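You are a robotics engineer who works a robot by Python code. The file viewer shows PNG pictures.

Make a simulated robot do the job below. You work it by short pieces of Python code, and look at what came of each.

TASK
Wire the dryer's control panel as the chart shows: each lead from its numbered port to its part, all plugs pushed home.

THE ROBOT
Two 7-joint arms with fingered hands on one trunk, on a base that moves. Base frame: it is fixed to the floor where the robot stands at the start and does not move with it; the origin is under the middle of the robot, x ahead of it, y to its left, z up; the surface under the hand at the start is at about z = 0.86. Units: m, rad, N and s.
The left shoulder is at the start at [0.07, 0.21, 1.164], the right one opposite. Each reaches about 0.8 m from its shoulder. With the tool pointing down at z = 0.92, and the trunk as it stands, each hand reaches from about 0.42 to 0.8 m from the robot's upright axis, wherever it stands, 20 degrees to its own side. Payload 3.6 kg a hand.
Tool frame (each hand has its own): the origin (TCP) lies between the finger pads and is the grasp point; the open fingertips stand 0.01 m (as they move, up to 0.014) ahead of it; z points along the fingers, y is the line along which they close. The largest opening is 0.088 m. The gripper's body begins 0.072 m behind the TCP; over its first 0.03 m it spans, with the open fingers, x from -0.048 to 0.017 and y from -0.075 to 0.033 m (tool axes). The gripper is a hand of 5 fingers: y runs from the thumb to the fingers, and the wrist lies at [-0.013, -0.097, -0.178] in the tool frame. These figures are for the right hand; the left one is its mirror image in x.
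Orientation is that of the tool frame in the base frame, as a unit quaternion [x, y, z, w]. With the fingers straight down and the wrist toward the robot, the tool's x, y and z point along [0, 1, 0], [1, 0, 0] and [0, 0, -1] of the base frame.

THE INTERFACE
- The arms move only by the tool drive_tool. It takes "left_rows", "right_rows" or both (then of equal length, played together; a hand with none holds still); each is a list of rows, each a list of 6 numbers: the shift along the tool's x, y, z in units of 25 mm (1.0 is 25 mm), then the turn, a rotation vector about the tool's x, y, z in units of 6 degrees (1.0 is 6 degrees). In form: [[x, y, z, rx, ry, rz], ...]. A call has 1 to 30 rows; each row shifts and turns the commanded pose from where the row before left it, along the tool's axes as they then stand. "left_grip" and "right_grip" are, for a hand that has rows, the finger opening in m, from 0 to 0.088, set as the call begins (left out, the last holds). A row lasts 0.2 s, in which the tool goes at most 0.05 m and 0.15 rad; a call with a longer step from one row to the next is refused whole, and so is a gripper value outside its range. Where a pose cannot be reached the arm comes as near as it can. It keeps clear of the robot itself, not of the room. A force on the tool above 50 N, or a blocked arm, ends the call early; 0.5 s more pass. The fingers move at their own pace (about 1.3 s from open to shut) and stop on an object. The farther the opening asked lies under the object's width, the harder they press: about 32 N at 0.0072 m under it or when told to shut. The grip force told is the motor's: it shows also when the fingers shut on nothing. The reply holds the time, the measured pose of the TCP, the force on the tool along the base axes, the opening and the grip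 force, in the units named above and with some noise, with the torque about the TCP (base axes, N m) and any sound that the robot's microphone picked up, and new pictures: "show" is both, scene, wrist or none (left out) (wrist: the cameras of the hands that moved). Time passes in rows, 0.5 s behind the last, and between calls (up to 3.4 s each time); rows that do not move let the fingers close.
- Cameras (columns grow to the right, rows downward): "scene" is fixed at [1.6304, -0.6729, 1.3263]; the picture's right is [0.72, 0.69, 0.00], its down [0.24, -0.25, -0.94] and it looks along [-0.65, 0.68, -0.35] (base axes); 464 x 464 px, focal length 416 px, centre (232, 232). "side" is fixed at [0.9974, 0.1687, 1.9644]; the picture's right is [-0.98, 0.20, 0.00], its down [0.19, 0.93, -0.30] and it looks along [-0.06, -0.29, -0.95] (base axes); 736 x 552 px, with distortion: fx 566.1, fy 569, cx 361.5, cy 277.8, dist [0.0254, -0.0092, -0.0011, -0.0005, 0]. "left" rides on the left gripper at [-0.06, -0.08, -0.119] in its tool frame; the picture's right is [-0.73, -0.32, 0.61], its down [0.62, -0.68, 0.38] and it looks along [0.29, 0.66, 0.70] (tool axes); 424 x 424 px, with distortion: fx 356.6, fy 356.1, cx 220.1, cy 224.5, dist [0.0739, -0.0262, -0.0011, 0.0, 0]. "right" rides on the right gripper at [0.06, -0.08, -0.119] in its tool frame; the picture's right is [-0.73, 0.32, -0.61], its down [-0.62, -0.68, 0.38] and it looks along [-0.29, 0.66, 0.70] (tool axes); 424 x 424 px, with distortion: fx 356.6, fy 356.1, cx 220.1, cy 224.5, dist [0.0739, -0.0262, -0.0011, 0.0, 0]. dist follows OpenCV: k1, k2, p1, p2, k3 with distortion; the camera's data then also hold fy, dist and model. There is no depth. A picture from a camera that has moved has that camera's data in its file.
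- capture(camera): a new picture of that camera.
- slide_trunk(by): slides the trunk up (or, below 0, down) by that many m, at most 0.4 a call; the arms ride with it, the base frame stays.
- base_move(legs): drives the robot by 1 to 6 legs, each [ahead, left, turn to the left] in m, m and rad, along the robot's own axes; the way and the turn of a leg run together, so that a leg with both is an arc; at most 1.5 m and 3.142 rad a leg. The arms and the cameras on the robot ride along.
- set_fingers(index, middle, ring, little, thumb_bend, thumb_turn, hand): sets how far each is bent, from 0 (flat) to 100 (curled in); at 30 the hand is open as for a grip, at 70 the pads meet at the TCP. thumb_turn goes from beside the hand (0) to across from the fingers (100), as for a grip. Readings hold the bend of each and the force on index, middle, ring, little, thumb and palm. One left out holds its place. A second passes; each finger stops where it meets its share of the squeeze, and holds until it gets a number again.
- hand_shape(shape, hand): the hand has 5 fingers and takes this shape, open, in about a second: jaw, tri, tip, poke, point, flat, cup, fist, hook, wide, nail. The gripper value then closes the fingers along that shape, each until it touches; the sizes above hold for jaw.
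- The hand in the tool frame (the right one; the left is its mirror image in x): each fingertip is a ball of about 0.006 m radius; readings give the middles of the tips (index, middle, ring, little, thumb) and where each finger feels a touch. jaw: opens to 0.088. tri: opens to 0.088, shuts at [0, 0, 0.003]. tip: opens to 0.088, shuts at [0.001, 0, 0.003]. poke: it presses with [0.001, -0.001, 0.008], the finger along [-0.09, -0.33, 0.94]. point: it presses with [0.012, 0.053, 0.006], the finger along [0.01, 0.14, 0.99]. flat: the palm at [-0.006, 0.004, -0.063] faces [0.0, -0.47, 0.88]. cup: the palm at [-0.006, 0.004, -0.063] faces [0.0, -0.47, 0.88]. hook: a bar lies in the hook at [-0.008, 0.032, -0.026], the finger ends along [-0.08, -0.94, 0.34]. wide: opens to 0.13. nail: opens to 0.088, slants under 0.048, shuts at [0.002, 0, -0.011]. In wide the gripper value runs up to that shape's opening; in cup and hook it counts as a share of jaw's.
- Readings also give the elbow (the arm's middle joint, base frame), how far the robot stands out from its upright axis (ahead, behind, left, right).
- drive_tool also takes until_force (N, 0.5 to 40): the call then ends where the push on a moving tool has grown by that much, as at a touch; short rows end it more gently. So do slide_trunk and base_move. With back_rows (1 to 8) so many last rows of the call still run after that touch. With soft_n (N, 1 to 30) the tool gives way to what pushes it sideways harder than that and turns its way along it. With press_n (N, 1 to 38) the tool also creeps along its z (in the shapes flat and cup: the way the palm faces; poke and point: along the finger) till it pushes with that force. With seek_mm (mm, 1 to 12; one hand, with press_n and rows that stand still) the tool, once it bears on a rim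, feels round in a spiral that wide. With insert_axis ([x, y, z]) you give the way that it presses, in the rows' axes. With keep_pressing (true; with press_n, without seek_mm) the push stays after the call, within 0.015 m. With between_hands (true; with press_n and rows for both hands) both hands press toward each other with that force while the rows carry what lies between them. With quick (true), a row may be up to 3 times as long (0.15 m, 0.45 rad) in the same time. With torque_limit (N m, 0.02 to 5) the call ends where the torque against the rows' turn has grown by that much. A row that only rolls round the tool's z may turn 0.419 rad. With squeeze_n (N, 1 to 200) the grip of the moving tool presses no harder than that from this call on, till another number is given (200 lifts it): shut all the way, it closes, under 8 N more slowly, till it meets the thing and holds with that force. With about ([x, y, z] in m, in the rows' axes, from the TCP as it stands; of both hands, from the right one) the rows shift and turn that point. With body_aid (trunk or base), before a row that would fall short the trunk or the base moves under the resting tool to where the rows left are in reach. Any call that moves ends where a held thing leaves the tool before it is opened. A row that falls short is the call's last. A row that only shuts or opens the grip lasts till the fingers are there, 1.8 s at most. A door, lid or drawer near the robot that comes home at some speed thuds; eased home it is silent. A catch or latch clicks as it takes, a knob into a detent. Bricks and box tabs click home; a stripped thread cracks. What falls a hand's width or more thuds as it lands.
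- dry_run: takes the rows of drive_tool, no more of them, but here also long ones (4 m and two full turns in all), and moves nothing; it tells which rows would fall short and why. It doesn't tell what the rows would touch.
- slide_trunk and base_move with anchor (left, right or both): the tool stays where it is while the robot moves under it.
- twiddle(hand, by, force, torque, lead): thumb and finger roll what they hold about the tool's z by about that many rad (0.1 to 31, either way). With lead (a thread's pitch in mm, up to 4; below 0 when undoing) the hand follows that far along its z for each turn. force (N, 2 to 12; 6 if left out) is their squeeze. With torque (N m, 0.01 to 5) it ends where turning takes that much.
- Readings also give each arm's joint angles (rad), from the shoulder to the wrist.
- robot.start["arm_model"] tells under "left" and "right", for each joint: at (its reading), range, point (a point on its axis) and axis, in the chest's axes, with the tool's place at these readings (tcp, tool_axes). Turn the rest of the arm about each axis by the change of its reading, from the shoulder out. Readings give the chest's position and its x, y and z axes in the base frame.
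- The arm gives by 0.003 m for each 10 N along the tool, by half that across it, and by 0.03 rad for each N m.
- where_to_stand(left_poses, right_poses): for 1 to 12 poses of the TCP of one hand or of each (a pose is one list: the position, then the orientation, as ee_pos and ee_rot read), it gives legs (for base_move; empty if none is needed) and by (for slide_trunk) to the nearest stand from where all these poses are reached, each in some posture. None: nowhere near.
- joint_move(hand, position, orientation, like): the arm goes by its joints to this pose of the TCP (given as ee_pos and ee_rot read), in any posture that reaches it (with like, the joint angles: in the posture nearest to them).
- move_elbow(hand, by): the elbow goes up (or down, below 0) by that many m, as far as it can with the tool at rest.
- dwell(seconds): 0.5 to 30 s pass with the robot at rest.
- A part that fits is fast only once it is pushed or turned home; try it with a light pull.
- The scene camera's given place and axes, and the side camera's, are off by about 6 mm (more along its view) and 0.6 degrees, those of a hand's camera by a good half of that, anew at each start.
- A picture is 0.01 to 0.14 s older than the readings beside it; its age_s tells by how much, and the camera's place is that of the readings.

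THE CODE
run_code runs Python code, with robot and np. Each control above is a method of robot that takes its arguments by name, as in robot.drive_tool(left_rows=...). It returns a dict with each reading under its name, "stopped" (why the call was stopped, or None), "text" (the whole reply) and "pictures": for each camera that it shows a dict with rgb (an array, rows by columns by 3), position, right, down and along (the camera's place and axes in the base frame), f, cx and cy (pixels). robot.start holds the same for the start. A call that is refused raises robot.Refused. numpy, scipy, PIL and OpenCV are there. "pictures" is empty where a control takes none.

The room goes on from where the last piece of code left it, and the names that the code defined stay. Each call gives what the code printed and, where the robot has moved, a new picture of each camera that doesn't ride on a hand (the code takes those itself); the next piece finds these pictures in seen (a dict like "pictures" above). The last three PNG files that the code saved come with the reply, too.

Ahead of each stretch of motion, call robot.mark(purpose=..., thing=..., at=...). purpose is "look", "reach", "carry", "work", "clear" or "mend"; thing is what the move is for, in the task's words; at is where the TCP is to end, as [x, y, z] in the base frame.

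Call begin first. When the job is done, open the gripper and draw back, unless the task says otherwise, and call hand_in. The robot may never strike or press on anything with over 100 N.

Request:
begin()

```text
The code runs in /workdir/runs/start0.
clock: 0.0
left_ee_pos: [0.5449, 0.2186, 1.12]
left_ee_rot: [0.707, 0.707, 0.0, -0.001]
left_wrist_force: [0.3, 0.5, 0.9]
left_wrist_torque: [0.0, 0.0, 0.0]
left_opening: 0.0877
left_grip_force: 0.2
left_shape: jaw
left_bend: [30.0, 30.0, 30.0, 30.0, 30.0, 97.0]
left_finger forces: [0.0, 0.0, 0.0, 0.0, 0.0, 0.0]
left_fingertips: [[-0.0048, 0.0489, 0.0016], [0.0095, 0.0498, 0.003], [0.0235, 0.0499, 0.0001], [0.0357, 0.0474, -0.0158], [0.0001, -0.05, 0.0009]]
left_joint angles: [1.878, 0.965, -1.522, 1.887, 1.314, -1.414, 0.937]
left_elbow: [0.2607, 0.4448, 1.2272]
right_ee_pos: [0.5434, -0.1645, 1.1026]
right_ee_rot: [0.707, 0.707, 0.0, 0.0]
right_wrist_force: [0.3, 0.4, -0.1]
right_wrist_torque: [-0.01, -0.02, -0.04]
right_opening: 0.0877
right_grip_force: 0.0
right_shape: jaw
right_bend: [30.0, 30.0, 30.0, 30.0, 30.0, 97.0]
right_finger forces: [0.0, 0.1, 0.1, 0.1, 0.0, 0.0]
right_fingertips: [[0.0049, 0.0486, 0.0019], [-0.009, 0.0499, 0.0028], [-0.0229, 0.0497, -0.0003], [-0.0355, 0.0474, -0.0162], [-0.0006, -0.0491, 0.0008]]
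right_joint angles: [1.871, 0.84, -1.564, 1.909, 1.265, -1.414, 1.094]
right_elbow: [0.2849, -0.4188, 1.2318]
trunk travel left (down, up): [-0.7, 0.24]
robot x, y, heading: [-0.0006, -0.0037, 0.002]
stands out: [0.609, 0.267, 0.513, 0.482]
chest position: [0.0043, 0.0003, 1.1637]
chest axes: [[1.0, 0.0, -0.0029], [0.0, 1.0, -0.0002], [0.0029, 0.0002, 1.0]]
at 0 s; pictures: scene, side
```

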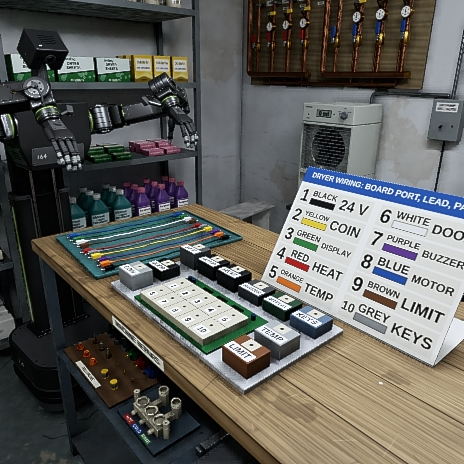

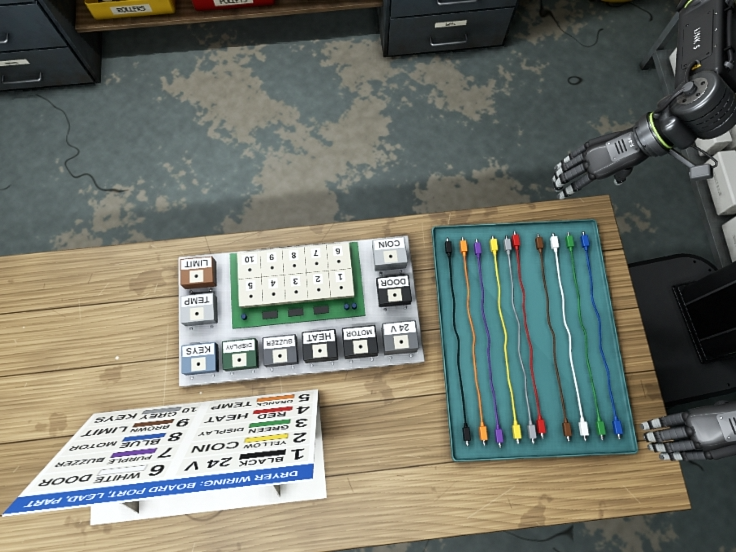

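```python
import numpy as np, cv2, os
from PIL import Image
print(robot.start.keys())
for k,v in robot.start['pictures'].items():
    print(k,{a:(b if a!='rgb' else b.shape) for a,b in v.items()})
print(robot.start['arm_model'])
def save(img,name,scale=1,box=None):
    im=Image.fromarray(np.asarray(img).astype(np.uint8))
    if box: im=im.crop(box)
    if scale!=1: im=im.resize((int(im.width*scale),int(im.height*scale)),Image.LANCZOS)
    im.save(name)
P=robot.start['pictures']
save(P['side']['rgb'],'a.png',4,(165,220,440,400))
save(P['side']['rgb'],'b.png',4,(420,205,660,475))
save(P['scene']['rgb'],'c.png',3,(30,150,464,410))
print(os.getcwd())
```

```text
dict_keys(['stopped', 'text', 'clock', 'left_ee_pos', 'left_ee_rot', 'left_wrist_force', 'left_wrist_torque', 'left_opening', 'left_grip_force', 'left_shape', 'left_bend', 'left_finger forces', 'left_fingertips', 'left_joint angles', 'left_elbow', 'right_ee_pos', 'right_ee_rot', 'right_wrist_force', 'right_wrist_torque', 'right_opening', 'right_grip_force', 'right_shape', 'right_bend', 'right_finger forces', 'right_fingertips', 'right_joint angles', 'right_elbow', 'trunk travel left (down, up)', 'robot x, y, heading', 'stands out', 'chest position', 'chest axes', 'pictures', 'arm_model'])
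scene {'position': array([ 1.6304, -0.6729,  1.3263]), 'right': array([0.7246, 0.6891, 0.    ]), 'down': array([ 0.241 , -0.2534, -0.9369]), 'along': array([-0.6456,  0.6789, -0.3497]), 'f': 416.1, 'cx': 232.0, 'cy': 232.0, 'age_s': 0.099, 'rgb': (464, 464, 3)}
right {'position': array([ 0.4652, -0.1058,  1.2219]), 'right': array([ 0.3225, -0.7269,  0.6064]), 'down': array([-0.6821, -0.6226, -0.3835]), 'along': array([ 0.6563, -0.29  , -0.6965]), 'f': 356.6, 'cx': 220.1, 'cy': 224.5, 'fy': 356.1, 'dist': array([ 0.0739, -0.0262, -0.0011,  0.    ,  0.    ]), 'model': 'radial', 'age_s': 0.11, 'rgb': (424, 424, 3)}
left {'position': array([0.4659, 0.1597, 1.2384]), 'right': array([-0.3227, -0.7265, -0.6067]), 'down': array([-0.682 ,  0.623 , -0.3832]), 'along': array([ 0.6563,  0.2901, -0.6965]), 'f': 356.6, 'cx': 220.1, 'cy': 224.5, 'fy': 356.1, 'dist': array([ 0.0739, -0.0262, -0.0011,  0.    ,  0.    ]), 'model': 'radial', 'age_s': 0.089, 'rgb': (424, 424, 3)}
side {'position': array([0.9974, 0.1687, 1.9644]), 'right': array([-0.9794,  0.2021,  0.    ]), 'down': array([ 0.1929,  0.9348, -0.2981]), 'along': array([-0.0602, -0.2919, -0.9545]), 'f': 566.1, 'cx': 361.5, 'cy': 277.8, 'fy': 569.0, 'dist': array([ 0.0254, -0.0092, -0.0011, -0.0005,  0.    ]), 'model': 'radial', 'age_s': 0.103, 'rgb': (552, 736, 3)}
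{'left': {'at': [1.87815, 0.96534, -1.52123, 1.88635, 1.31371, -1.41302, 0.93672], 'range': [[-1.15192, 2.96706], [-0.40143, 2.56563], [-2.56563, 2.56563], [0.03491, 2.51327], [-2.86234, 2.86234], [-1.41372, 1.41372], [-3.00197, 3.00197]], 'point': [[0.0666, 0.1421, 0.0004], [0.0666, 0.2101, 0.0004], [0.1165, 0.2857, 0.0164], [0.2552, 0.4458, 0.0624], [0.3293, 0.3892, 0.0913], [0.4404, 0.2317, 0.1367], [0.4737, 0.2317, 0.0929]], 'axis': [[0.0, -1.0, -0.0002], [-0.3054, -0.0002, 0.9522], [-0.5419, -0.8222, -0.174], [0.3438, -0.028, -0.9386], [-0.5608, 0.7956, -0.2291], [-0.641, -0.5924, -0.488], [-0.6056, -0.0002, 0.7958]], 'slides': [False, False, False, False, False, False, False], 'tcp': [0.5381, 0.2191, -0.0407], 'tool_axes': [[0.0, 1.0, 0.0003], [1.0, 0.0, 0.0048], [0.0048, 0.0003, -1.0]]}, 'right': {'at': [1.87064, 0.84003, -1.56399, 1.91009, 1.26536, -1.41319, 1.09415], 'range': [[-1.15192, 2.96706], [-0.40143, 2.56563], [-2.56563, 2.56563], [0.03491, 2.51327], [-2.86234, 2.86234], [-1.41372, 1.41372], [-3.00197, 3.00197]], 'point': [[0.0666, -0.1426, 0.0003], [0.0666, -0.2105, 0.0003], [0.1252, -0.279, 0.0186], [0.2827, -0.4195, 0.068], [0.3496, -0.3517, 0.0896], [0.4399, -0.178, 0.1191], [0.4732, -0.1781, 0.0754]], 'axis': [[0.0, -1.0, -0.0002], [0.2982, 0.0002, -0.9545], [0.6371, -0.7446, 0.1989], [-0.303, -0.0047, 0.953], [0.4563, 0.8772, 0.1494], [0.7068, -0.4593, 0.538], [0.6055, -0.0005, -0.7959]], 'slides': [False, False, False, False, False, False, False], 'tcp': [0.5376, -0.1655, -0.0582], 'tool_axes': [[0.0008, 1.0, -0.0001], [1.0, -0.0008, 0.0046], [0.0046, -0.0001, -1.0]]}}
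/workdir/runs/start0
at 0 s; pictures: a.png, b.png, c.png
```

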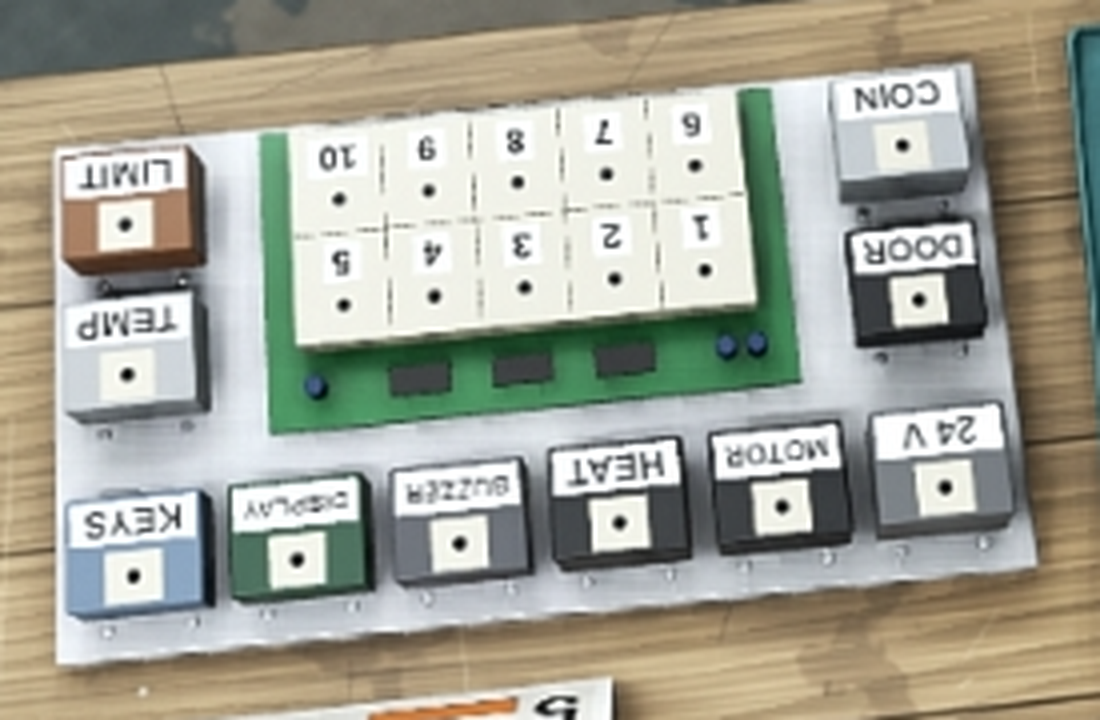

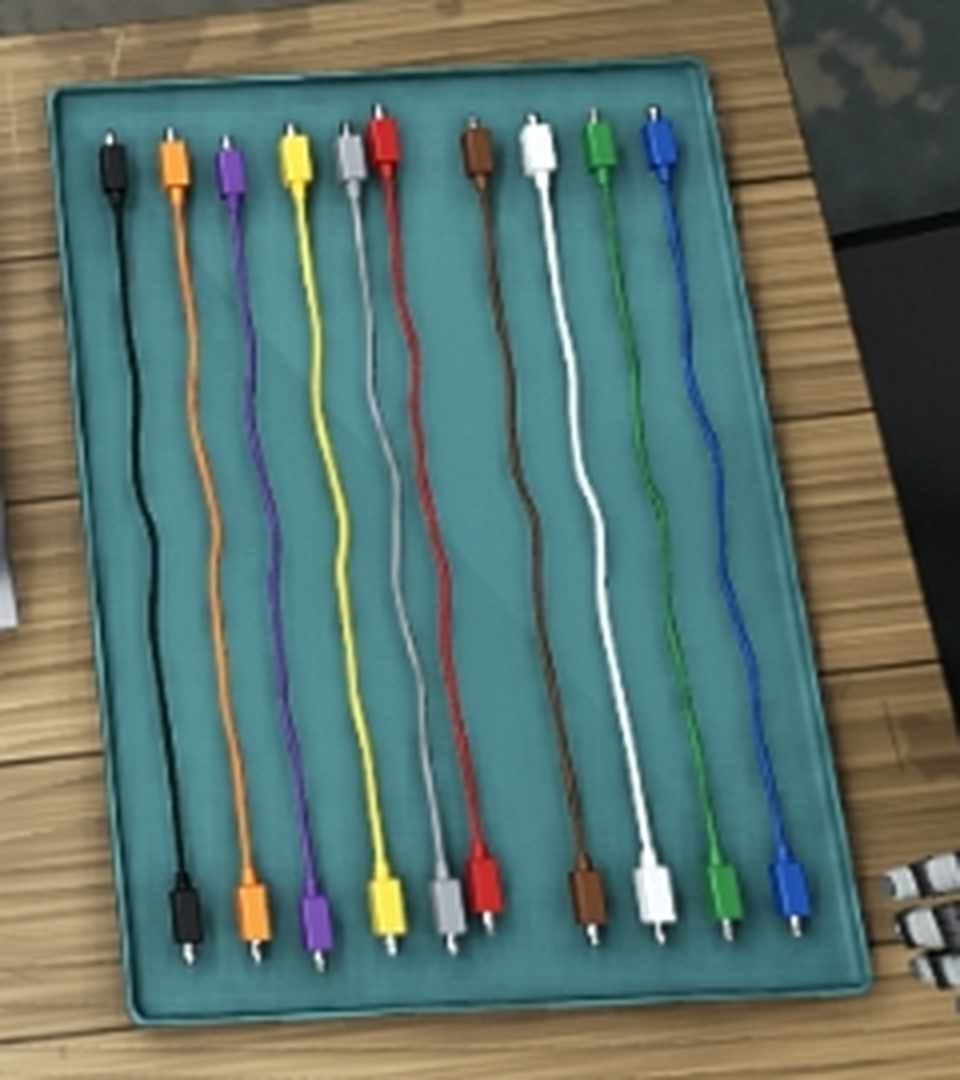

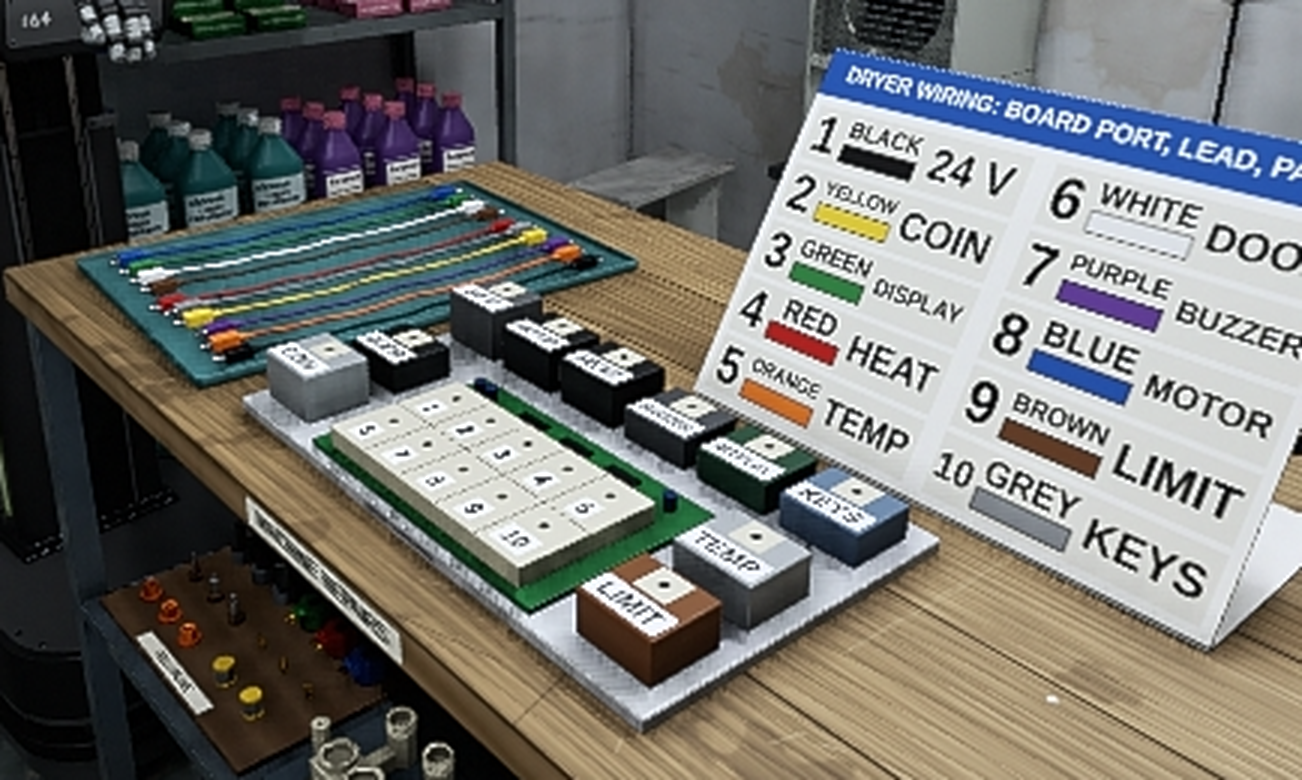

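```python
from scipy.spatial.transform import Rotation as Rot
np.set_printoptions(precision=4,suppress=True,linewidth=160)
def camK(c):
    return np.array([[c['f'],0,c['cx']],[0,c.get('fy',c['f']),c['cy']],[0,0,1.]]), np.array(c.get('dist',np.zeros(5)),float)
def camR(c):
    M=np.array([c['right'],c['down'],c['along']],float).T
    u,s,vt=np.linalg.svd(M); return u@vt
def ray(c,uv):
    K,d=camK(c)
    p=cv2.undistortPoints(np.array(uv,float).reshape(-1,1,2),K,d).reshape(-1,2)
    v=np.c_[p,np.ones(len(p))]@camR(c).T
    v/=np.linalg.norm(v,axis=1)[:,None]
    return v if np.ndim(uv)>1 else v[0]
def onz(c,uv,z):
    v=ray(c,uv); o=np.array(c['position'])
    if v.ndim==1: return o+v*(z-o[2])/v[2]
    return o+v*((z-o[2])/v[:,2])[:,None]
def proj(c,X):
    K,d=camK(c); X=np.array(X,float)
    Y=(X.reshape(-1,3)-np.array(c['position']))@camR(c)
    p,_=cv2.projectPoints(Y,np.zeros(3),np.zeros(3),K,d)
    p=p.reshape(-1,2); return p if X.ndim>1 else p[0]
def tri(obs):
    A=np.zeros((3,3));b=np.zeros(3)
    for c,uv in obs:
        v=ray(c,uv);M=np.eye(3)-np.outer(v,v);A+=M;b+=M@np.array(c['position'])
    X=np.linalg.solve(A,b)
    return X,[np.round(proj(c,X)-uv,1) for c,uv in obs]
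S=P['side'];C=P['scene']
def sa(x,y): return (165+(x+.5)/4-.5,220+(y+.5)/4-.5)
def sb(x,y): return (420+(x+.5)/4-.5,205+(y+.5)/4-.5)
def sc(x,y): return (30+(x+.5)/3-.5,150+(y+.5)/3-.5)
pts={'1':((705,270),(457,399)),'2':((614,279),(490,420)),'3':((524,287),(528,444)),'4':((434,296),(567,469)),'5':((343,304),(610,496)),
'6':((695,165),(394,422)),'7':((606,174),(427,444)),'8':((517,182),(463,470)),'9':((428,190),(501,497)),'10':((339,199),(544,526)),
'LIMIT':((125,224),(663,585)),'TEMP':((127,374),(755,537)),'KEYS':((133,576),(857,489)),'DISPLAY':((297,560),(769,444)),'BUZZER':((460,543),(693,405)),
'HEAT':((619,523),(625,356)),'MOTOR':((782,506),(562,326)),'24V':((945,487),(507,289)),'DOOR':((919,299),(414,336)),'COIN':((902,145),(329,348)),
'pc1':((55,148),(640,720)),'pc2':((56,660),(938,538)),'pc3':((970,63),(243,397))}
T0={}
for k,(a,b) in pts.items():
    X,e=tri([(S,sa(*a)),(C,sc(*b))]);T0[k]=X;print(k,X,e)
print('table',tri([(S,(610,195)),(C,sc(5,272))]),tri([(S,(690,508)),(C,sc(497,163))]))
print(onz(S,[(0,256),(610,195),(690,508),(350,549)],0.86))
save(P['left']['rgb'],'a.png',2);save(P['right']['rgb'],'b.png',2)
```

```text
1 [ 0.9744 -0.1471  0.8945] [array([-0.3,  0.5]), array([-0.5, -0.1])]
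2 [ 1.0184 -0.1521  0.895 ] [array([-0.1,  0.1]), array([-0.1, -0. ])]
3 [ 1.0628 -0.1568  0.8947] [array([-0.2,  0.3]), array([-0.4, -0.1])]
4 [ 1.1065 -0.1615  0.8945] [array([-0.1,  0.2]), array([-0.2, -0. ])]
5 [ 1.1507 -0.1664  0.8947] [array([-0.2,  0.2]), array([-0.3, -0. ])]
6 [ 0.9689 -0.2014  0.8945] [array([-0.3,  0.5]), array([-0.6, -0.1])]
7 [ 1.0129 -0.2059  0.8953] [array([-0.2,  0.3]), array([-0.3, -0.1])]
8 [ 1.0571 -0.2108  0.8948] [array([-0.2,  0.3]), array([-0.4, -0.1])]
9 [ 1.1009 -0.2158  0.8949] [array([-0.2,  0.2]), array([-0.3, -0. ])]
10 [ 1.145  -0.2199  0.8949] [array([-0.2,  0.3]), array([-0.4, -0.1])]
LIMIT [ 1.2475 -0.225   0.9048] [array([-0.1,  0.1]), array([-0.1, -0. ])]
TEMP [ 1.2554 -0.1504  0.9039] [array([ 0., -0.]), array([0., 0.])]
KEYS [ 1.2651 -0.0547  0.8985] [array([ 0., -0.]), array([0., 0.])]
DISPLAY [ 1.1889 -0.0466  0.8985] [array([ 0., -0.]), array([0.1, 0. ])]
BUZZER [ 1.1131 -0.0385  0.8982] [array([-0.2,  0.3]), array([-0.3, -0. ])]
HEAT [ 1.0375 -0.0303  0.9101] [array([-0.2,  0.3]), array([-0.3, -0. ])]
MOTOR [ 0.9608 -0.0229  0.9095] [array([-0.2,  0.2]), array([-0.2, -0. ])]
24V [ 0.8848 -0.0145  0.9181] [array([-0.2,  0.3]), array([-0.3, -0.1])]
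DOOR [ 0.8754 -0.1092  0.9024] [array([-0.3,  0.6]), array([-0.5, -0.1])]
COIN [ 0.8674 -0.1845  0.9145] [array([-0.2,  0.3]), array([-0.3, -0.1])]
pc1 [ 1.2851 -0.285   0.8716] [array([ 0., -0.]), array([0., 0.])]
pc2 [ 1.3121 -0.0286  0.8705] [array([ 0.3, -0.2]), array([ 0.3, -0. ])]
pc3 [ 0.8183 -0.2347  0.8734] [array([-0.2,  0.3]), array([-0.3, -0.1])]
table (array([ 0.3729, -0.2406,  0.8595]), [array([-0.3,  0.7]), array([-0.5, -0.2])]) (array([0.4324, 0.3755, 0.8532]), [array([-0.1,  0.1]), array([-0.1, -0. ])])
[[ 1.6435 -0.3638  0.86  ]
 [ 0.3721 -0.2418  0.86  ]
 [ 0.4357  0.3741  0.86  ]
 [ 1.0489  0.3177  0.86  ]]
at 0 s; pictures: a.png, b.png
```

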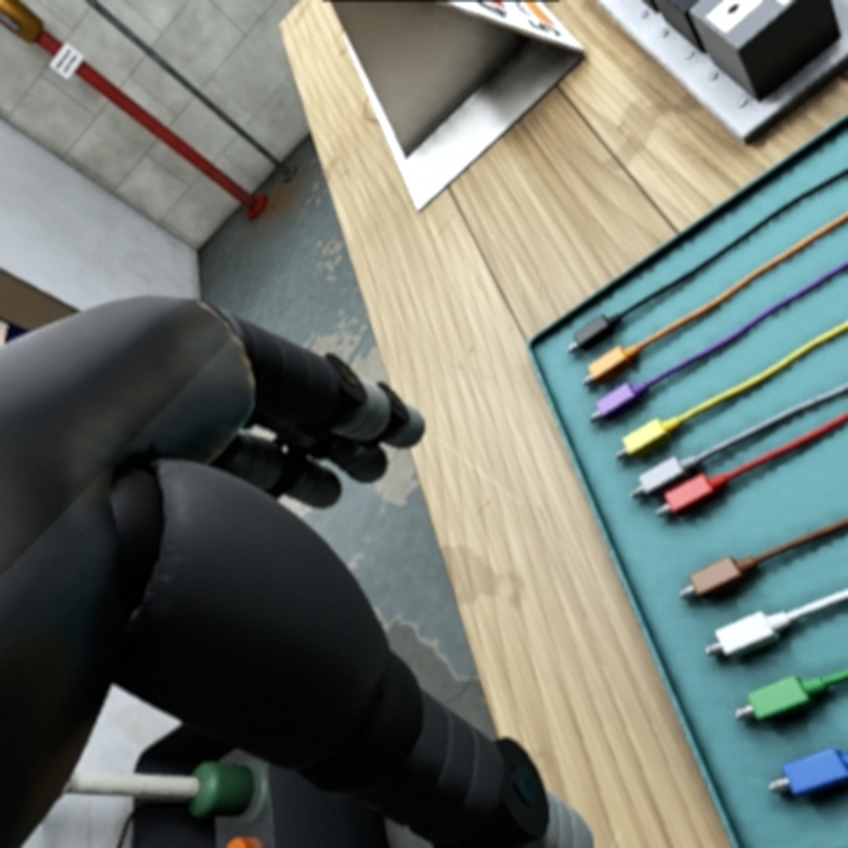

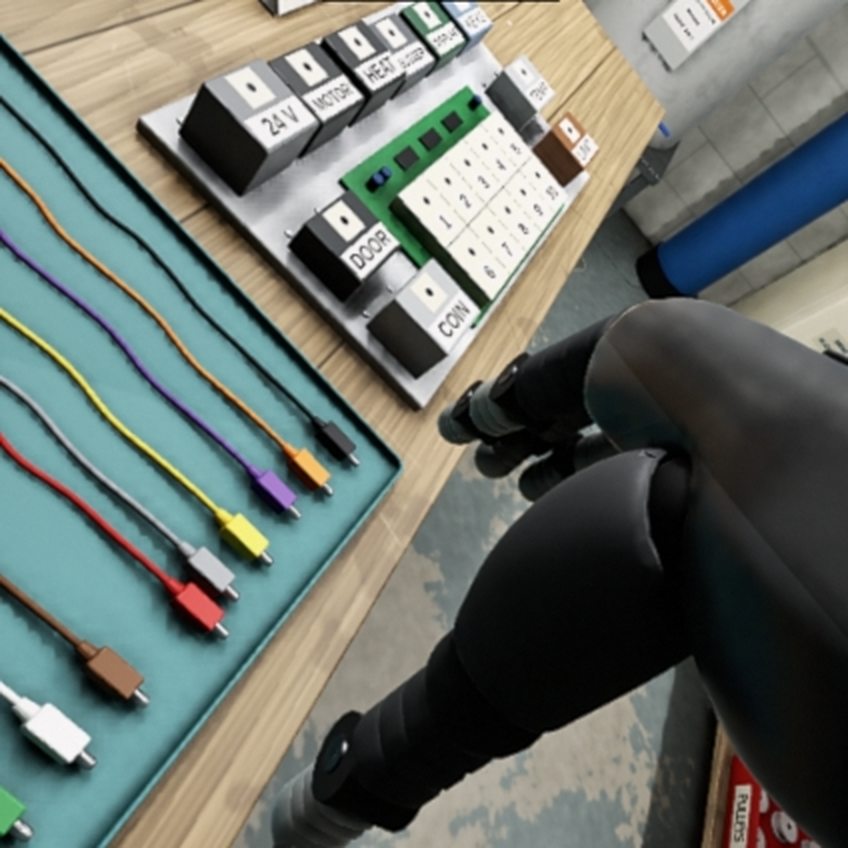

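```python
import time
L0=P['left'];R0=P['right']
save(R0['rgb'],'a.png',6,(0,190,210,424))
save(L0['rgb'],'b.png',6,(260,140,424,424))
save(S['rgb'],'c.png',4,(520,0,736,300))
print('cab',onz(S,[(390,57),(510,45),(100,80),(0,88),(640,80),(700,190),(720,245)],0.0))
for z in (0.1,0.2,0.3): print(z,onz(S,[(632,265),(690,253),(736,252),(668,410),(736,400)],z))
near={'black':(113,168),'orange':(175,164),'purple':(231,172),'yellow':(296,160),'grey':(351,158),'red':(384,141),'brown':(478,153),'white':(539,150),'green':(599,145),'blue':(660,142)}
far={'black':(186,917),'orange':(253,914),'purple':(317,923),'yellow':(388,908),'grey':(448,906),'red':(484,886),'brown':(589,897),'white':(656,895),'green':(723,892),'blue':(790,887)}
for k in near:
    a=onz(S,sb(*near[k]),0.872);b=onz(S,sb(*far[k]),0.872);print(k,a,b,np.linalg.norm(a-b),np.degrees(np.arctan2(*(b-a)[1::-1])))
print(onz(S,[sb(50,90),sb(705,58),sb(872,990),sb(132,1025)],0.868))
print('chart',tri([(S,(317,390)),(C,sc(694,393))]),tri([(S,(313,478)),(C,sc(837,48))]),onz(S,[(326,497),(91,524),(92,414)],0.862))
```

```text
cab [[ 0.5671 -1.3356  0.    ]
 [ 0.0685 -1.2907  0.    ]
 [ 1.7393 -1.4601  0.    ]
 [ 2.1308 -1.499  -0.    ]
 [-0.3971 -1.0195  0.    ]
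 [-0.4522 -0.5114  0.    ]
 [-0.441  -0.288   0.    ]]
0.1 [[-0.0456 -0.2571  0.1   ]
 [-0.2558 -0.2581  0.1   ]
 [-0.4115 -0.2293  0.1   ]
 [ 0.009   0.2287  0.1   ]
 [-0.2139  0.2422  0.1   ]]
0.2 [[ 0.0103 -0.2343  0.2   ]
 [-0.1886 -0.2352  0.2   ]
 [-0.3359 -0.2079  0.2   ]
 [ 0.062   0.2255  0.2   ]
 [-0.1489  0.2382  0.2   ]]
0.3 [[ 0.0663 -0.2115  0.3   ]
 [-0.1214 -0.2123  0.3   ]
 [-0.2604 -0.1866  0.3   ]
 [ 0.115   0.2222  0.3   ]
 [-0.0839  0.2343  0.3   ]]
black [ 0.7411 -0.1949  0.872 ] [0.7991 0.1702 0.872 ] 0.36965834357667493 80.97378603009868
orange [ 0.7094 -0.1905  0.872 ] [0.7683 0.1751 0.872 ] 0.3703865632110441 80.85105438552402
purple [ 0.6824 -0.1805  0.872 ] [0.7403 0.1849 0.872 ] 0.36998837355362296 80.995122164323
yellow [ 0.648 -0.18   0.872] [0.7062 0.1851 0.872 ] 0.3697221988726942 80.9484048537538
grey [ 0.6201 -0.1754  0.872 ] [0.6787 0.1898 0.872 ] 0.3697990766416856 80.88722127842978
red [ 0.6009 -0.1809  0.872 ] [0.6597 0.1845 0.872 ] 0.37007840410224646 80.86823256904343
brown [ 0.5556 -0.1647  0.872 ] [0.6135 0.1989 0.872 ] 0.3682522502185577 80.96391956697593
white [ 0.5246 -0.16    0.872 ] [0.5828 0.2043 0.872 ] 0.3688355668415703 80.9179365415543
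green [ 0.4937 -0.1563  0.872 ] [0.552  0.2091 0.872 ] 0.3700762542027663 80.9359671695819
blue [ 0.4627 -0.1515  0.872 ] [0.5209 0.2132 0.872 ] 0.3693092104010367 80.9244009256801
[[ 0.7617 -0.2447  0.868 ]
 [ 0.4232 -0.1925  0.868 ]
 [ 0.4978  0.2642  0.868 ]
 [ 0.8349  0.2113  0.868 ]]
chart (array([1.0565, 0.0338, 0.861 ]), [array([ 0.2, -0.2]), array([0.2, 0. ])]) (array([1.0709, 0.1846, 1.123 ]), [array([-0.7,  0.8]), array([-0.6,  0. ])]) [[ 1.0748  0.2251  0.862 ]
 [ 1.4928  0.1828  0.862 ]
 [ 1.4799 -0.0085  0.862 ]]
at 0 s; pictures: a.png, b.png, c.png
```

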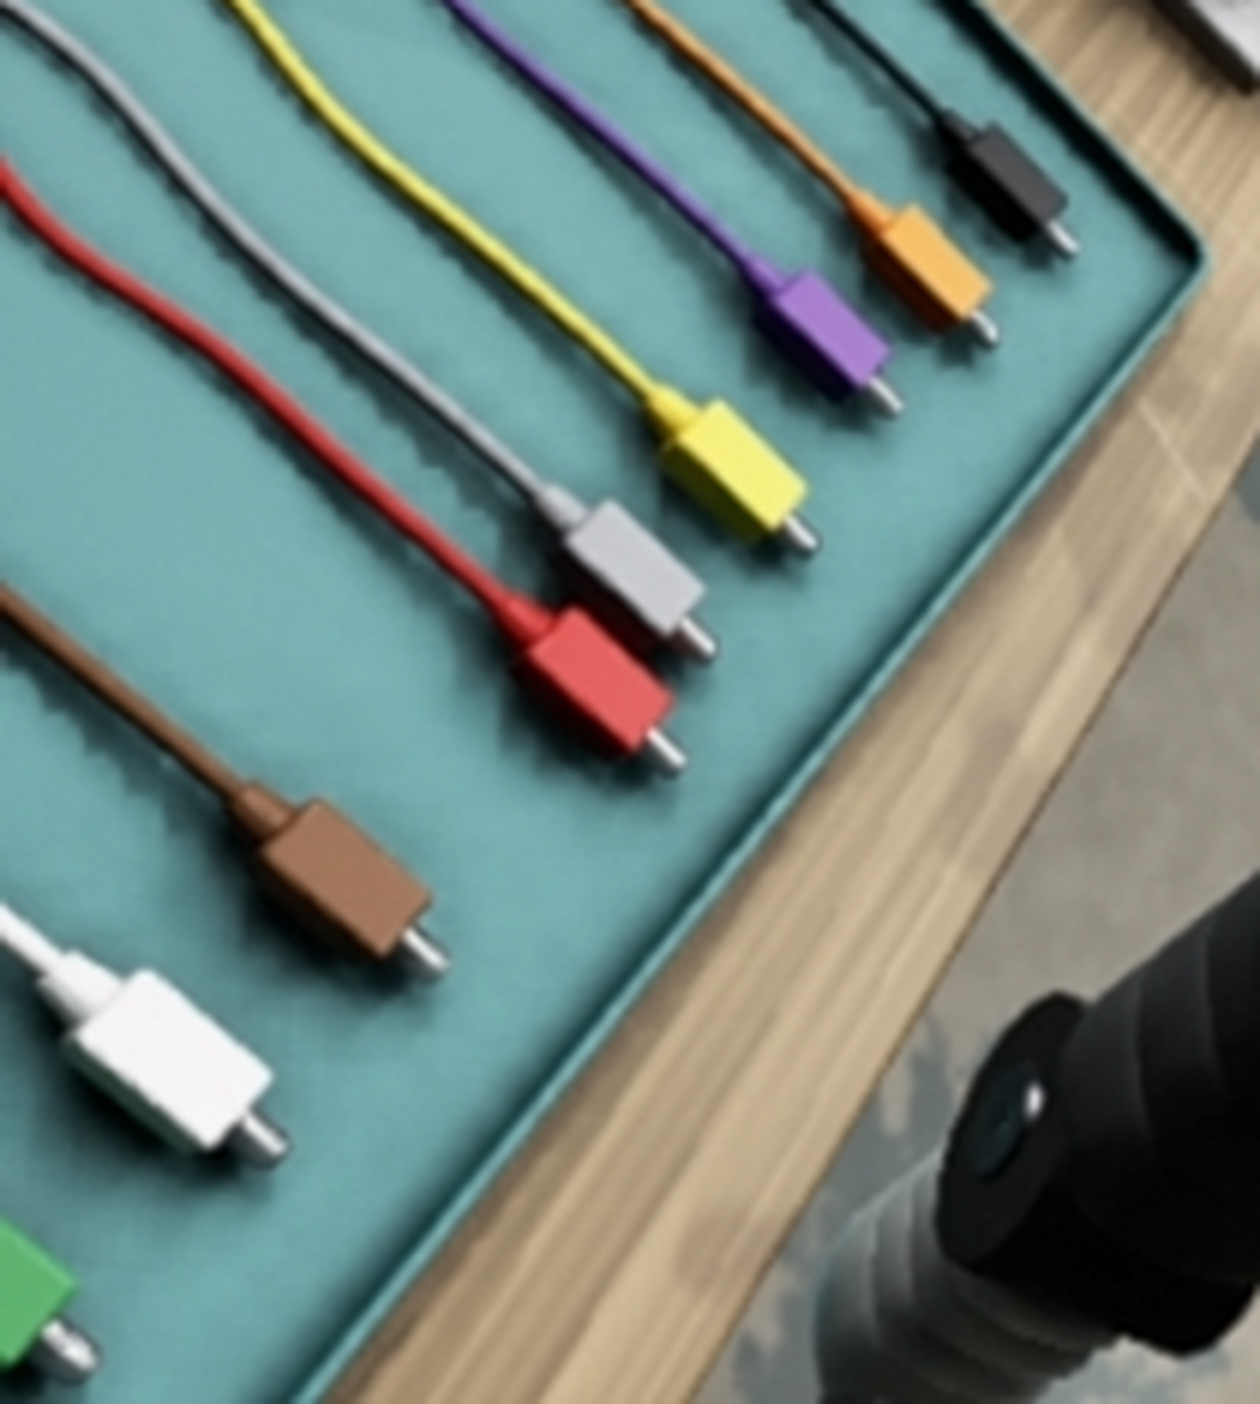

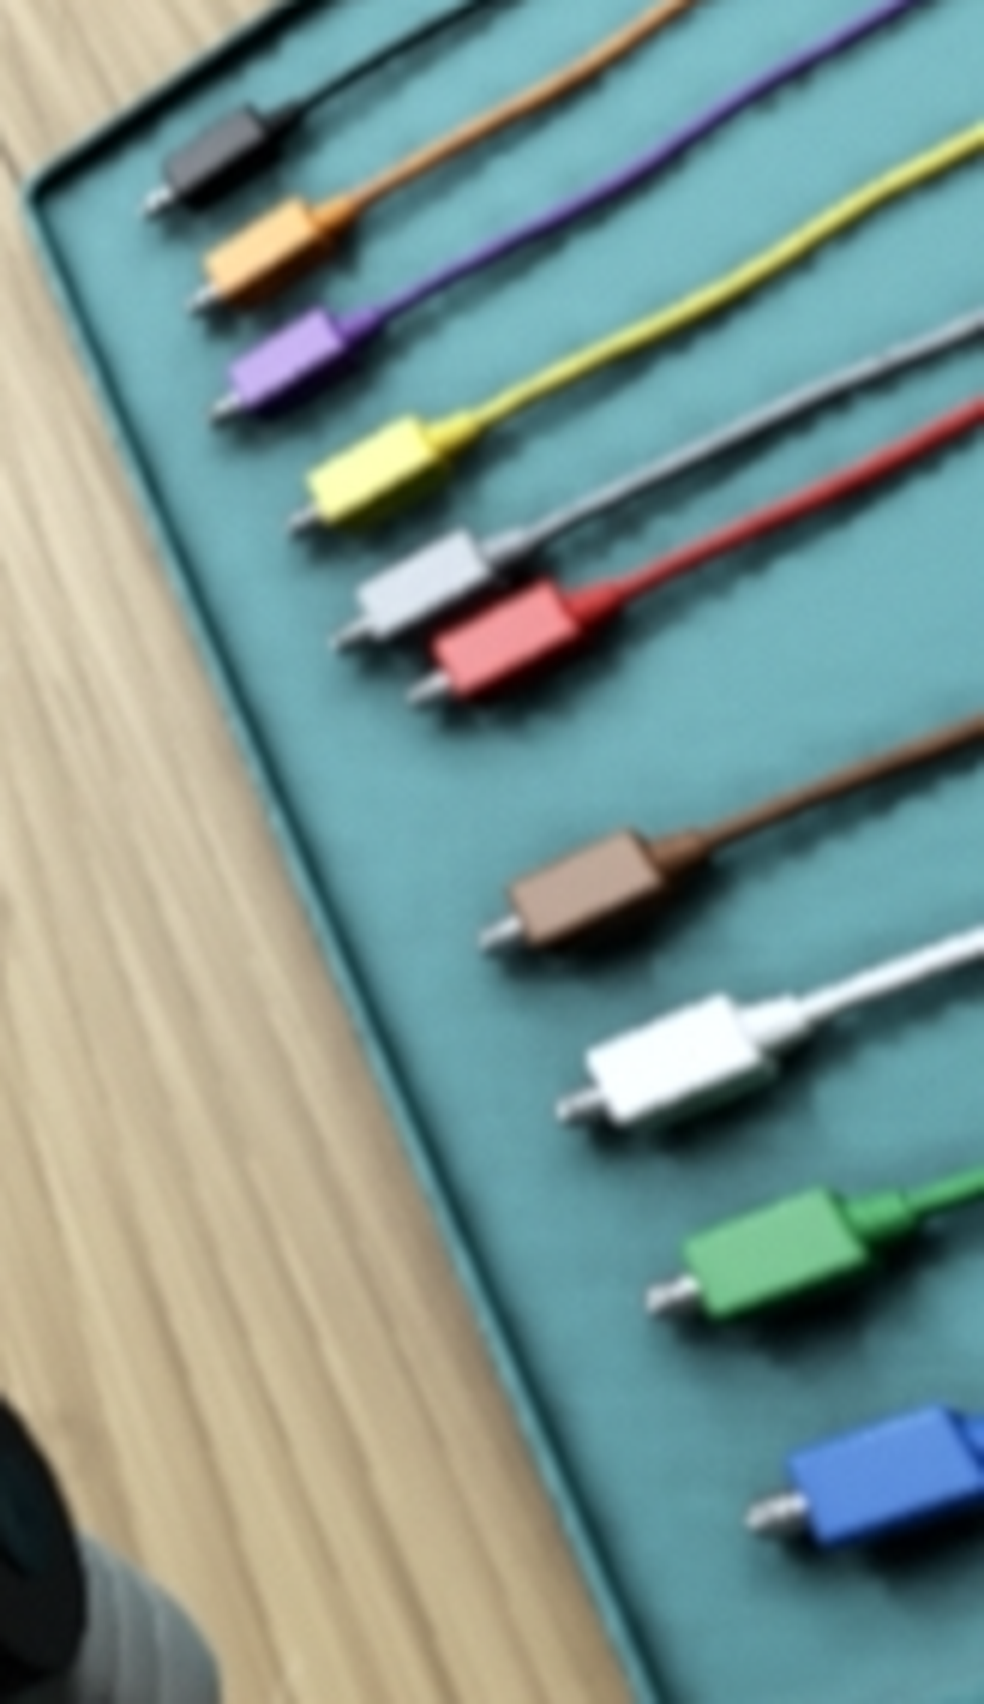

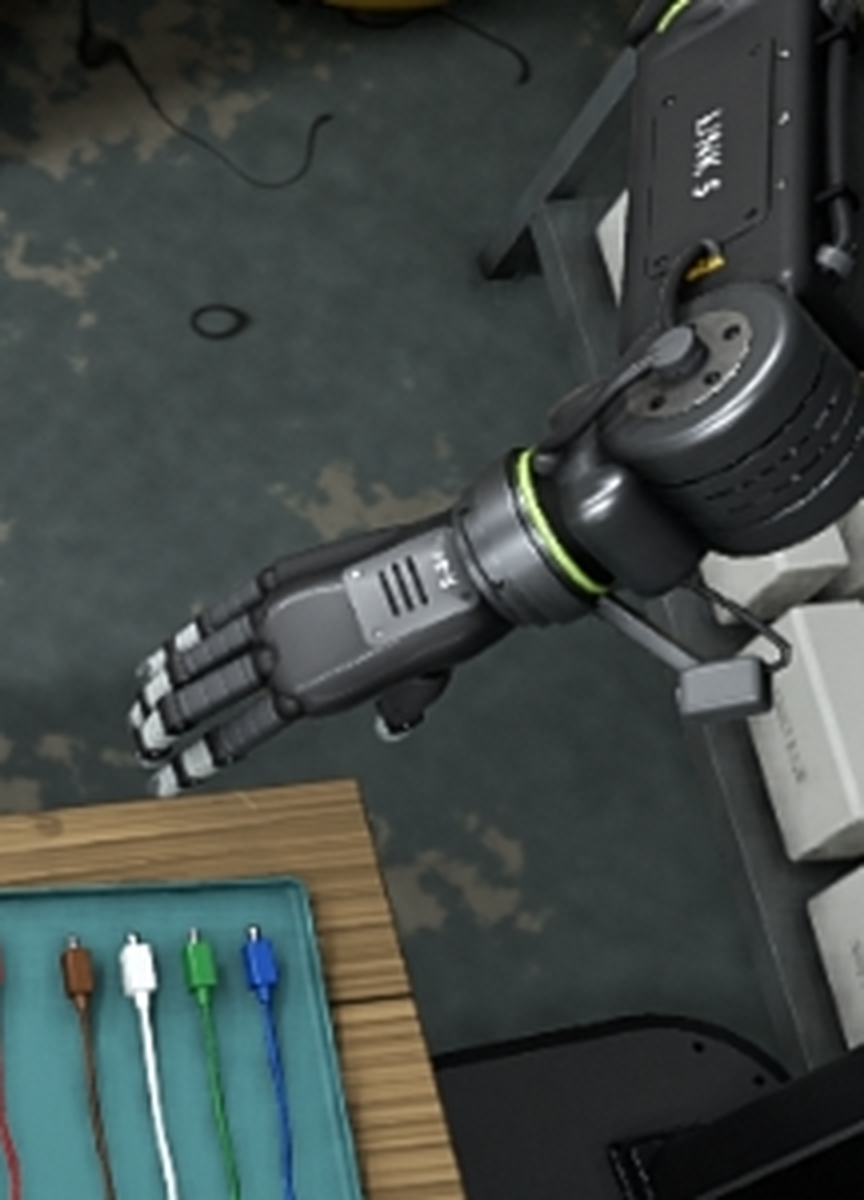

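```python
from scipy.optimize import least_squares
AM=robot.start['arm_model']
def rv(ax,a):
    ax=np.asarray(ax,float);ax=ax/np.linalg.norm(ax)
    K=np.array([[0,-ax[2],ax[1]],[ax[2],0,-ax[0]],[-ax[1],ax[0],0]])
    return np.eye(3)+np.sin(a)*K+(1-np.cos(a))*K@K
def Rz(a): return rv([0,0,1],a)
ARM={}
for h in('left','right'):
    m=AM[h];ARM[h]=dict(q0=np.array(m['at']),lo=np.array(m['range'])[:,0],hi=np.array(m['range'])[:,1],p=np.array(m['point']),ax=np.array(m['axis'])/np.linalg.norm(m['axis'],axis=1)[:,None],t=np.array(m['tcp']),R=np.array(m['tool_axes']).T)
def fk(h,q,full=False):
    A=ARM[h];R=np.eye(3);t=np.zeros(3);ps=[];axs=[];Ts=[]
    for i in range(7):
        ps.append(R@A['p'][i]+t);axs.append(R@A['ax'][i])
        r=rv(A['ax'][i],q[i]-A['q0'][i]);t=R@(A['p'][i]-r@A['p'][i])+t;R=R@r;Ts.append((R,t))
    p=R@A['t']+t;Rt=R@A['R']
    if full: return p,Rt,np.array(ps),np.array(axs)
    return p,Rt
def rotvec(R): return cv2.Rodrigues(np.ascontiguousarray(R))[0].ravel()
def ik(h,p,R,q=None,it=60,marg=0.03):
    A=ARM[h];q=np.array(A['q0'] if q is None else q,float);lo=A['lo']+marg;hi=A['hi']-marg;q=np.clip(q,lo,hi)
    for k in range(it):
        pp,RR,ps,axs=fk(h,q,True)
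        e=np.r_[p-pp,0.25*rotvec(R@RR.T)]
        if np.linalg.norm(e)<2e-4:break
        J=np.r_[np.cross(axs,pp-ps).T,0.25*axs.T]
        free=np.ones(7,bool)
        for _ in range(3):
            Jf=J*free;dq=Jf.T@np.linalg.solve(Jf@Jf.T+4e-4*np.eye(6),e)
            bad=((q+dq<lo)&(q<=lo+1e-6))|((q+dq>hi)&(q>=hi-1e-6))
            if not (bad&free).any():break
            free&=~bad
        dq*=min(1,0.4/ (np.abs(dq).max()+1e-9));q=np.clip(q+dq,lo,hi)
    return q,np.linalg.norm(e)
def tochest(base,tz,p,R):
    Rb=Rz(base[2]);c=np.array([base[0],base[1],1.1637+tz])+Rb@np.array([0.005,0.003*0,0])
    return Rb.T@(np.array(p)-c),Rb.T@R
SG={'left':-1,'right':1}
def toolR(h,yaw,tilt,pitch=0):
    """yaw: heading of tool y; tilt>0: index side down, tilt<0 little side down"""
    y=np.array([np.cos(yaw),np.sin(yaw),0]);z=np.array([0,0,-1.]);R=np.c_[np.cross(y,z),y,z]
    return R@rv([0,1,0],-SG[h]*tilt)
D=np.radians
R=toolR('right',0,D(50));print(R)
R=toolR('left',0,D(50));print(R)
rng=np.random.default_rng(0)
def reach(h,base,tz,p,R,seeds=None):
    pc,Rc=tochest(base,tz,p,R);best=None
    for s in (seeds or [ARM[h]['q0'],np.array([0.8,0.5,-0.8,1.5,0.5,-0.5,0.5]),np.array([1.0,0.5,-1.2,1.2,-1,0.8,-0.5])]):
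        q,e=ik(h,pc,Rc,s)
        if best is None or e<best[1]:best=(q,e)
        if e<1e-3:break
    return best
NEAR={k:onz(S,sb(*near[k]),0.872) for k in near};FAR={k:onz(S,sb(*far[k]),0.872) for k in near}
yawT=D(81-90)
t=time.time()
for base in [(0,0,0),(0.1,0.05,D(-9)),(0.12,-0.1,D(0)),(0.15,-0.4,D(30)),(0.3,-0.55,D(45)),(0.45,-0.6,D(60))]:
  for tz in (0,0.1,0.2):
    out=[]
    for k in ('black','red','blue'):
        out.append(reach('right',base,tz,NEAR[k],toolR('right',yawT,D(50)))[1]);out.append(reach('left',base,tz,FAR[k],toolR('left',yawT,D(50)))[1])
    print(np.round(base,2),tz,np.round(out,3))
print(time.time()-t)
```

```text
[[ 0.      1.      0.    ]
 [ 0.6428  0.     -0.766 ]
 [-0.766   0.     -0.6428]]
[[ 0.      1.      0.    ]
 [ 0.6428  0.      0.766 ]
 [ 0.766   0.     -0.6428]]
[0 0 0] 0 [0.032 0.047 0.    0.    0.026 0.   ]
[0 0 0] 0.1 [0.061 0.079 0.    0.    0.    0.   ]
[0 0 0] 0.2 [0.103 0.127 0.006 0.012 0.    0.   ]
[ 0.1   0.05 -0.16] 0 [0.    0.    0.    0.    0.002 0.   ]
[ 0.1   0.05 -0.16] 0.1 [0.002 0.    0.    0.    0.    0.   ]
[ 0.1   0.05 -0.16] 0.2 [0.048 0.031 0.    0.    0.    0.   ]
[ 0.12 -0.1   0.  ] 0 [0.003 0.    0.019 0.    0.04  0.   ]
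[ 0.12 -0.1   0.  ] 0.1 [0.001 0.    0.024 0.    0.031 0.   ]
[ 0.12 -0.1   0.  ] 0.2 [0.049 0.014 0.    0.    0.013 0.   ]
[ 0.15 -0.4   0.52] 0 [0.073 0.049 0.075 0.    0.1   0.   ]
[ 0.15 -0.4   0.52] 0.1 [0.058 0.079 0.079 0.    0.103 0.   ]
[ 0.15 -0.4   0.52] 0.2 [0.087 0.131 0.072 0.025 0.107 0.   ]
[ 0.3  -0.55  0.79] 0 [0.11  0.063 0.112 0.    0.161 0.   ]
[ 0.3  -0.55  0.79] 0.1 [0.104 0.092 0.114 0.006 0.162 0.   ]
[ 0.3  -0.55  0.79] 0.2 [0.105 0.132 0.12  0.068 0.174 0.017]
[ 0.45 -0.6   1.05] 0 [0.112 0.054 0.123 0.    0.179 0.   ]
[ 0.45 -0.6   1.05] 0.1 [0.108 0.083 0.123 0.022 0.181 0.005]
[ 0.45 -0.6   1.05] 0.2 [0.108 0.155 0.13  0.092 0.195 0.068]
9.96647834777832
at 0 s; pictures: none, as the robot has not moved
```

```python
robot.mark(purpose="reach",thing="black lead",at=[0.741,-0.195,0.872])
r=robot.hand_shape(shape='tip',hand='right')
r=robot.hand_shape(shape='tip',hand='left')
print(r['text'])
def cap(n):
    x=robot.capture(camera=n);return x['pictures'][n]
cl,cr,cs,cc=cap('left'),cap('right'),cap('side'),cap('scene')
save(cr['rgb'],'a.png',2);save(cc['rgb'],'b.png',6,(10,50,220,190));save(cs['rgb'],'c.png',6,(540,90,700,220))
```

```text
clock: 1.8
left_ee_pos: [0.5447, 0.2189, 1.1203]
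left_ee_rot: [0.707, 0.707, 0.0, -0.001]
left_wrist_force: [-0.3, 0.7, -1.0]
left_wrist_torque: [0.01, 0.02, 0.0]
left_opening: 0.0871
left_grip_force: 0.1
left_shape: tip
left_bend: [30.0, 90.0, 92.0, 92.0, 33.0, 97.0]
left_finger forces: [0.0, 0.1, 0.0, 0.1, 0.0, 0.1]
left_fingertips: [[-0.0002, 0.0483, 0.0021], [0.0068, -0.0024, -0.0361], [0.0213, -0.0067, -0.0418], [0.0309, -0.0067, -0.0472], [0.0001, -0.05, 0.0009]]
left_joint angles: [1.878, 0.965, -1.52, 1.887, 1.316, -1.414, 0.935]
left_elbow: [0.2607, 0.4448, 1.2272]
right_ee_pos: [0.5432, -0.1643, 1.103]
right_ee_rot: [0.707, 0.707, 0.0, 0.0]
right_wrist_force: [-0.4, 0.6, 0.3]
right_wrist_torque: [0.0, 0.02, 0.03]
right_opening: 0.088
right_grip_force: 0.2
right_shape: tip
right_bend: [31.0, 93.0, 95.0, 96.0, 30.0, 97.0]
right_finger forces: [0.1, 0.0, 0.0, 0.1, 0.0, 0.1]
right_fingertips: [[-0.0005, 0.048, 0.0027], [-0.0071, -0.0027, -0.0389], [-0.0204, -0.0061, -0.0463], [-0.0308, -0.007, -0.0519], [-0.0006, -0.0491, 0.0008]]
right_joint angles: [1.871, 0.84, -1.564, 1.909, 1.267, -1.415, 1.094]
right_elbow: [0.2855, -0.4192, 1.2325]
trunk travel left (down, up): [-0.7, 0.24]
robot x, y, heading: [-0.0006, -0.0037, 0.002]
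stands out: [0.601, 0.267, 0.513, 0.482]
chest position: [0.0043, 0.0003, 1.1637]
chest axes: [[1.0, 0.0, -0.0029], [0.0, 1.0, -0.0002], [0.0029, 0.0002, 1.0]]
at 2 s; pictures: scene, side, a.png, b.png, c.png
```

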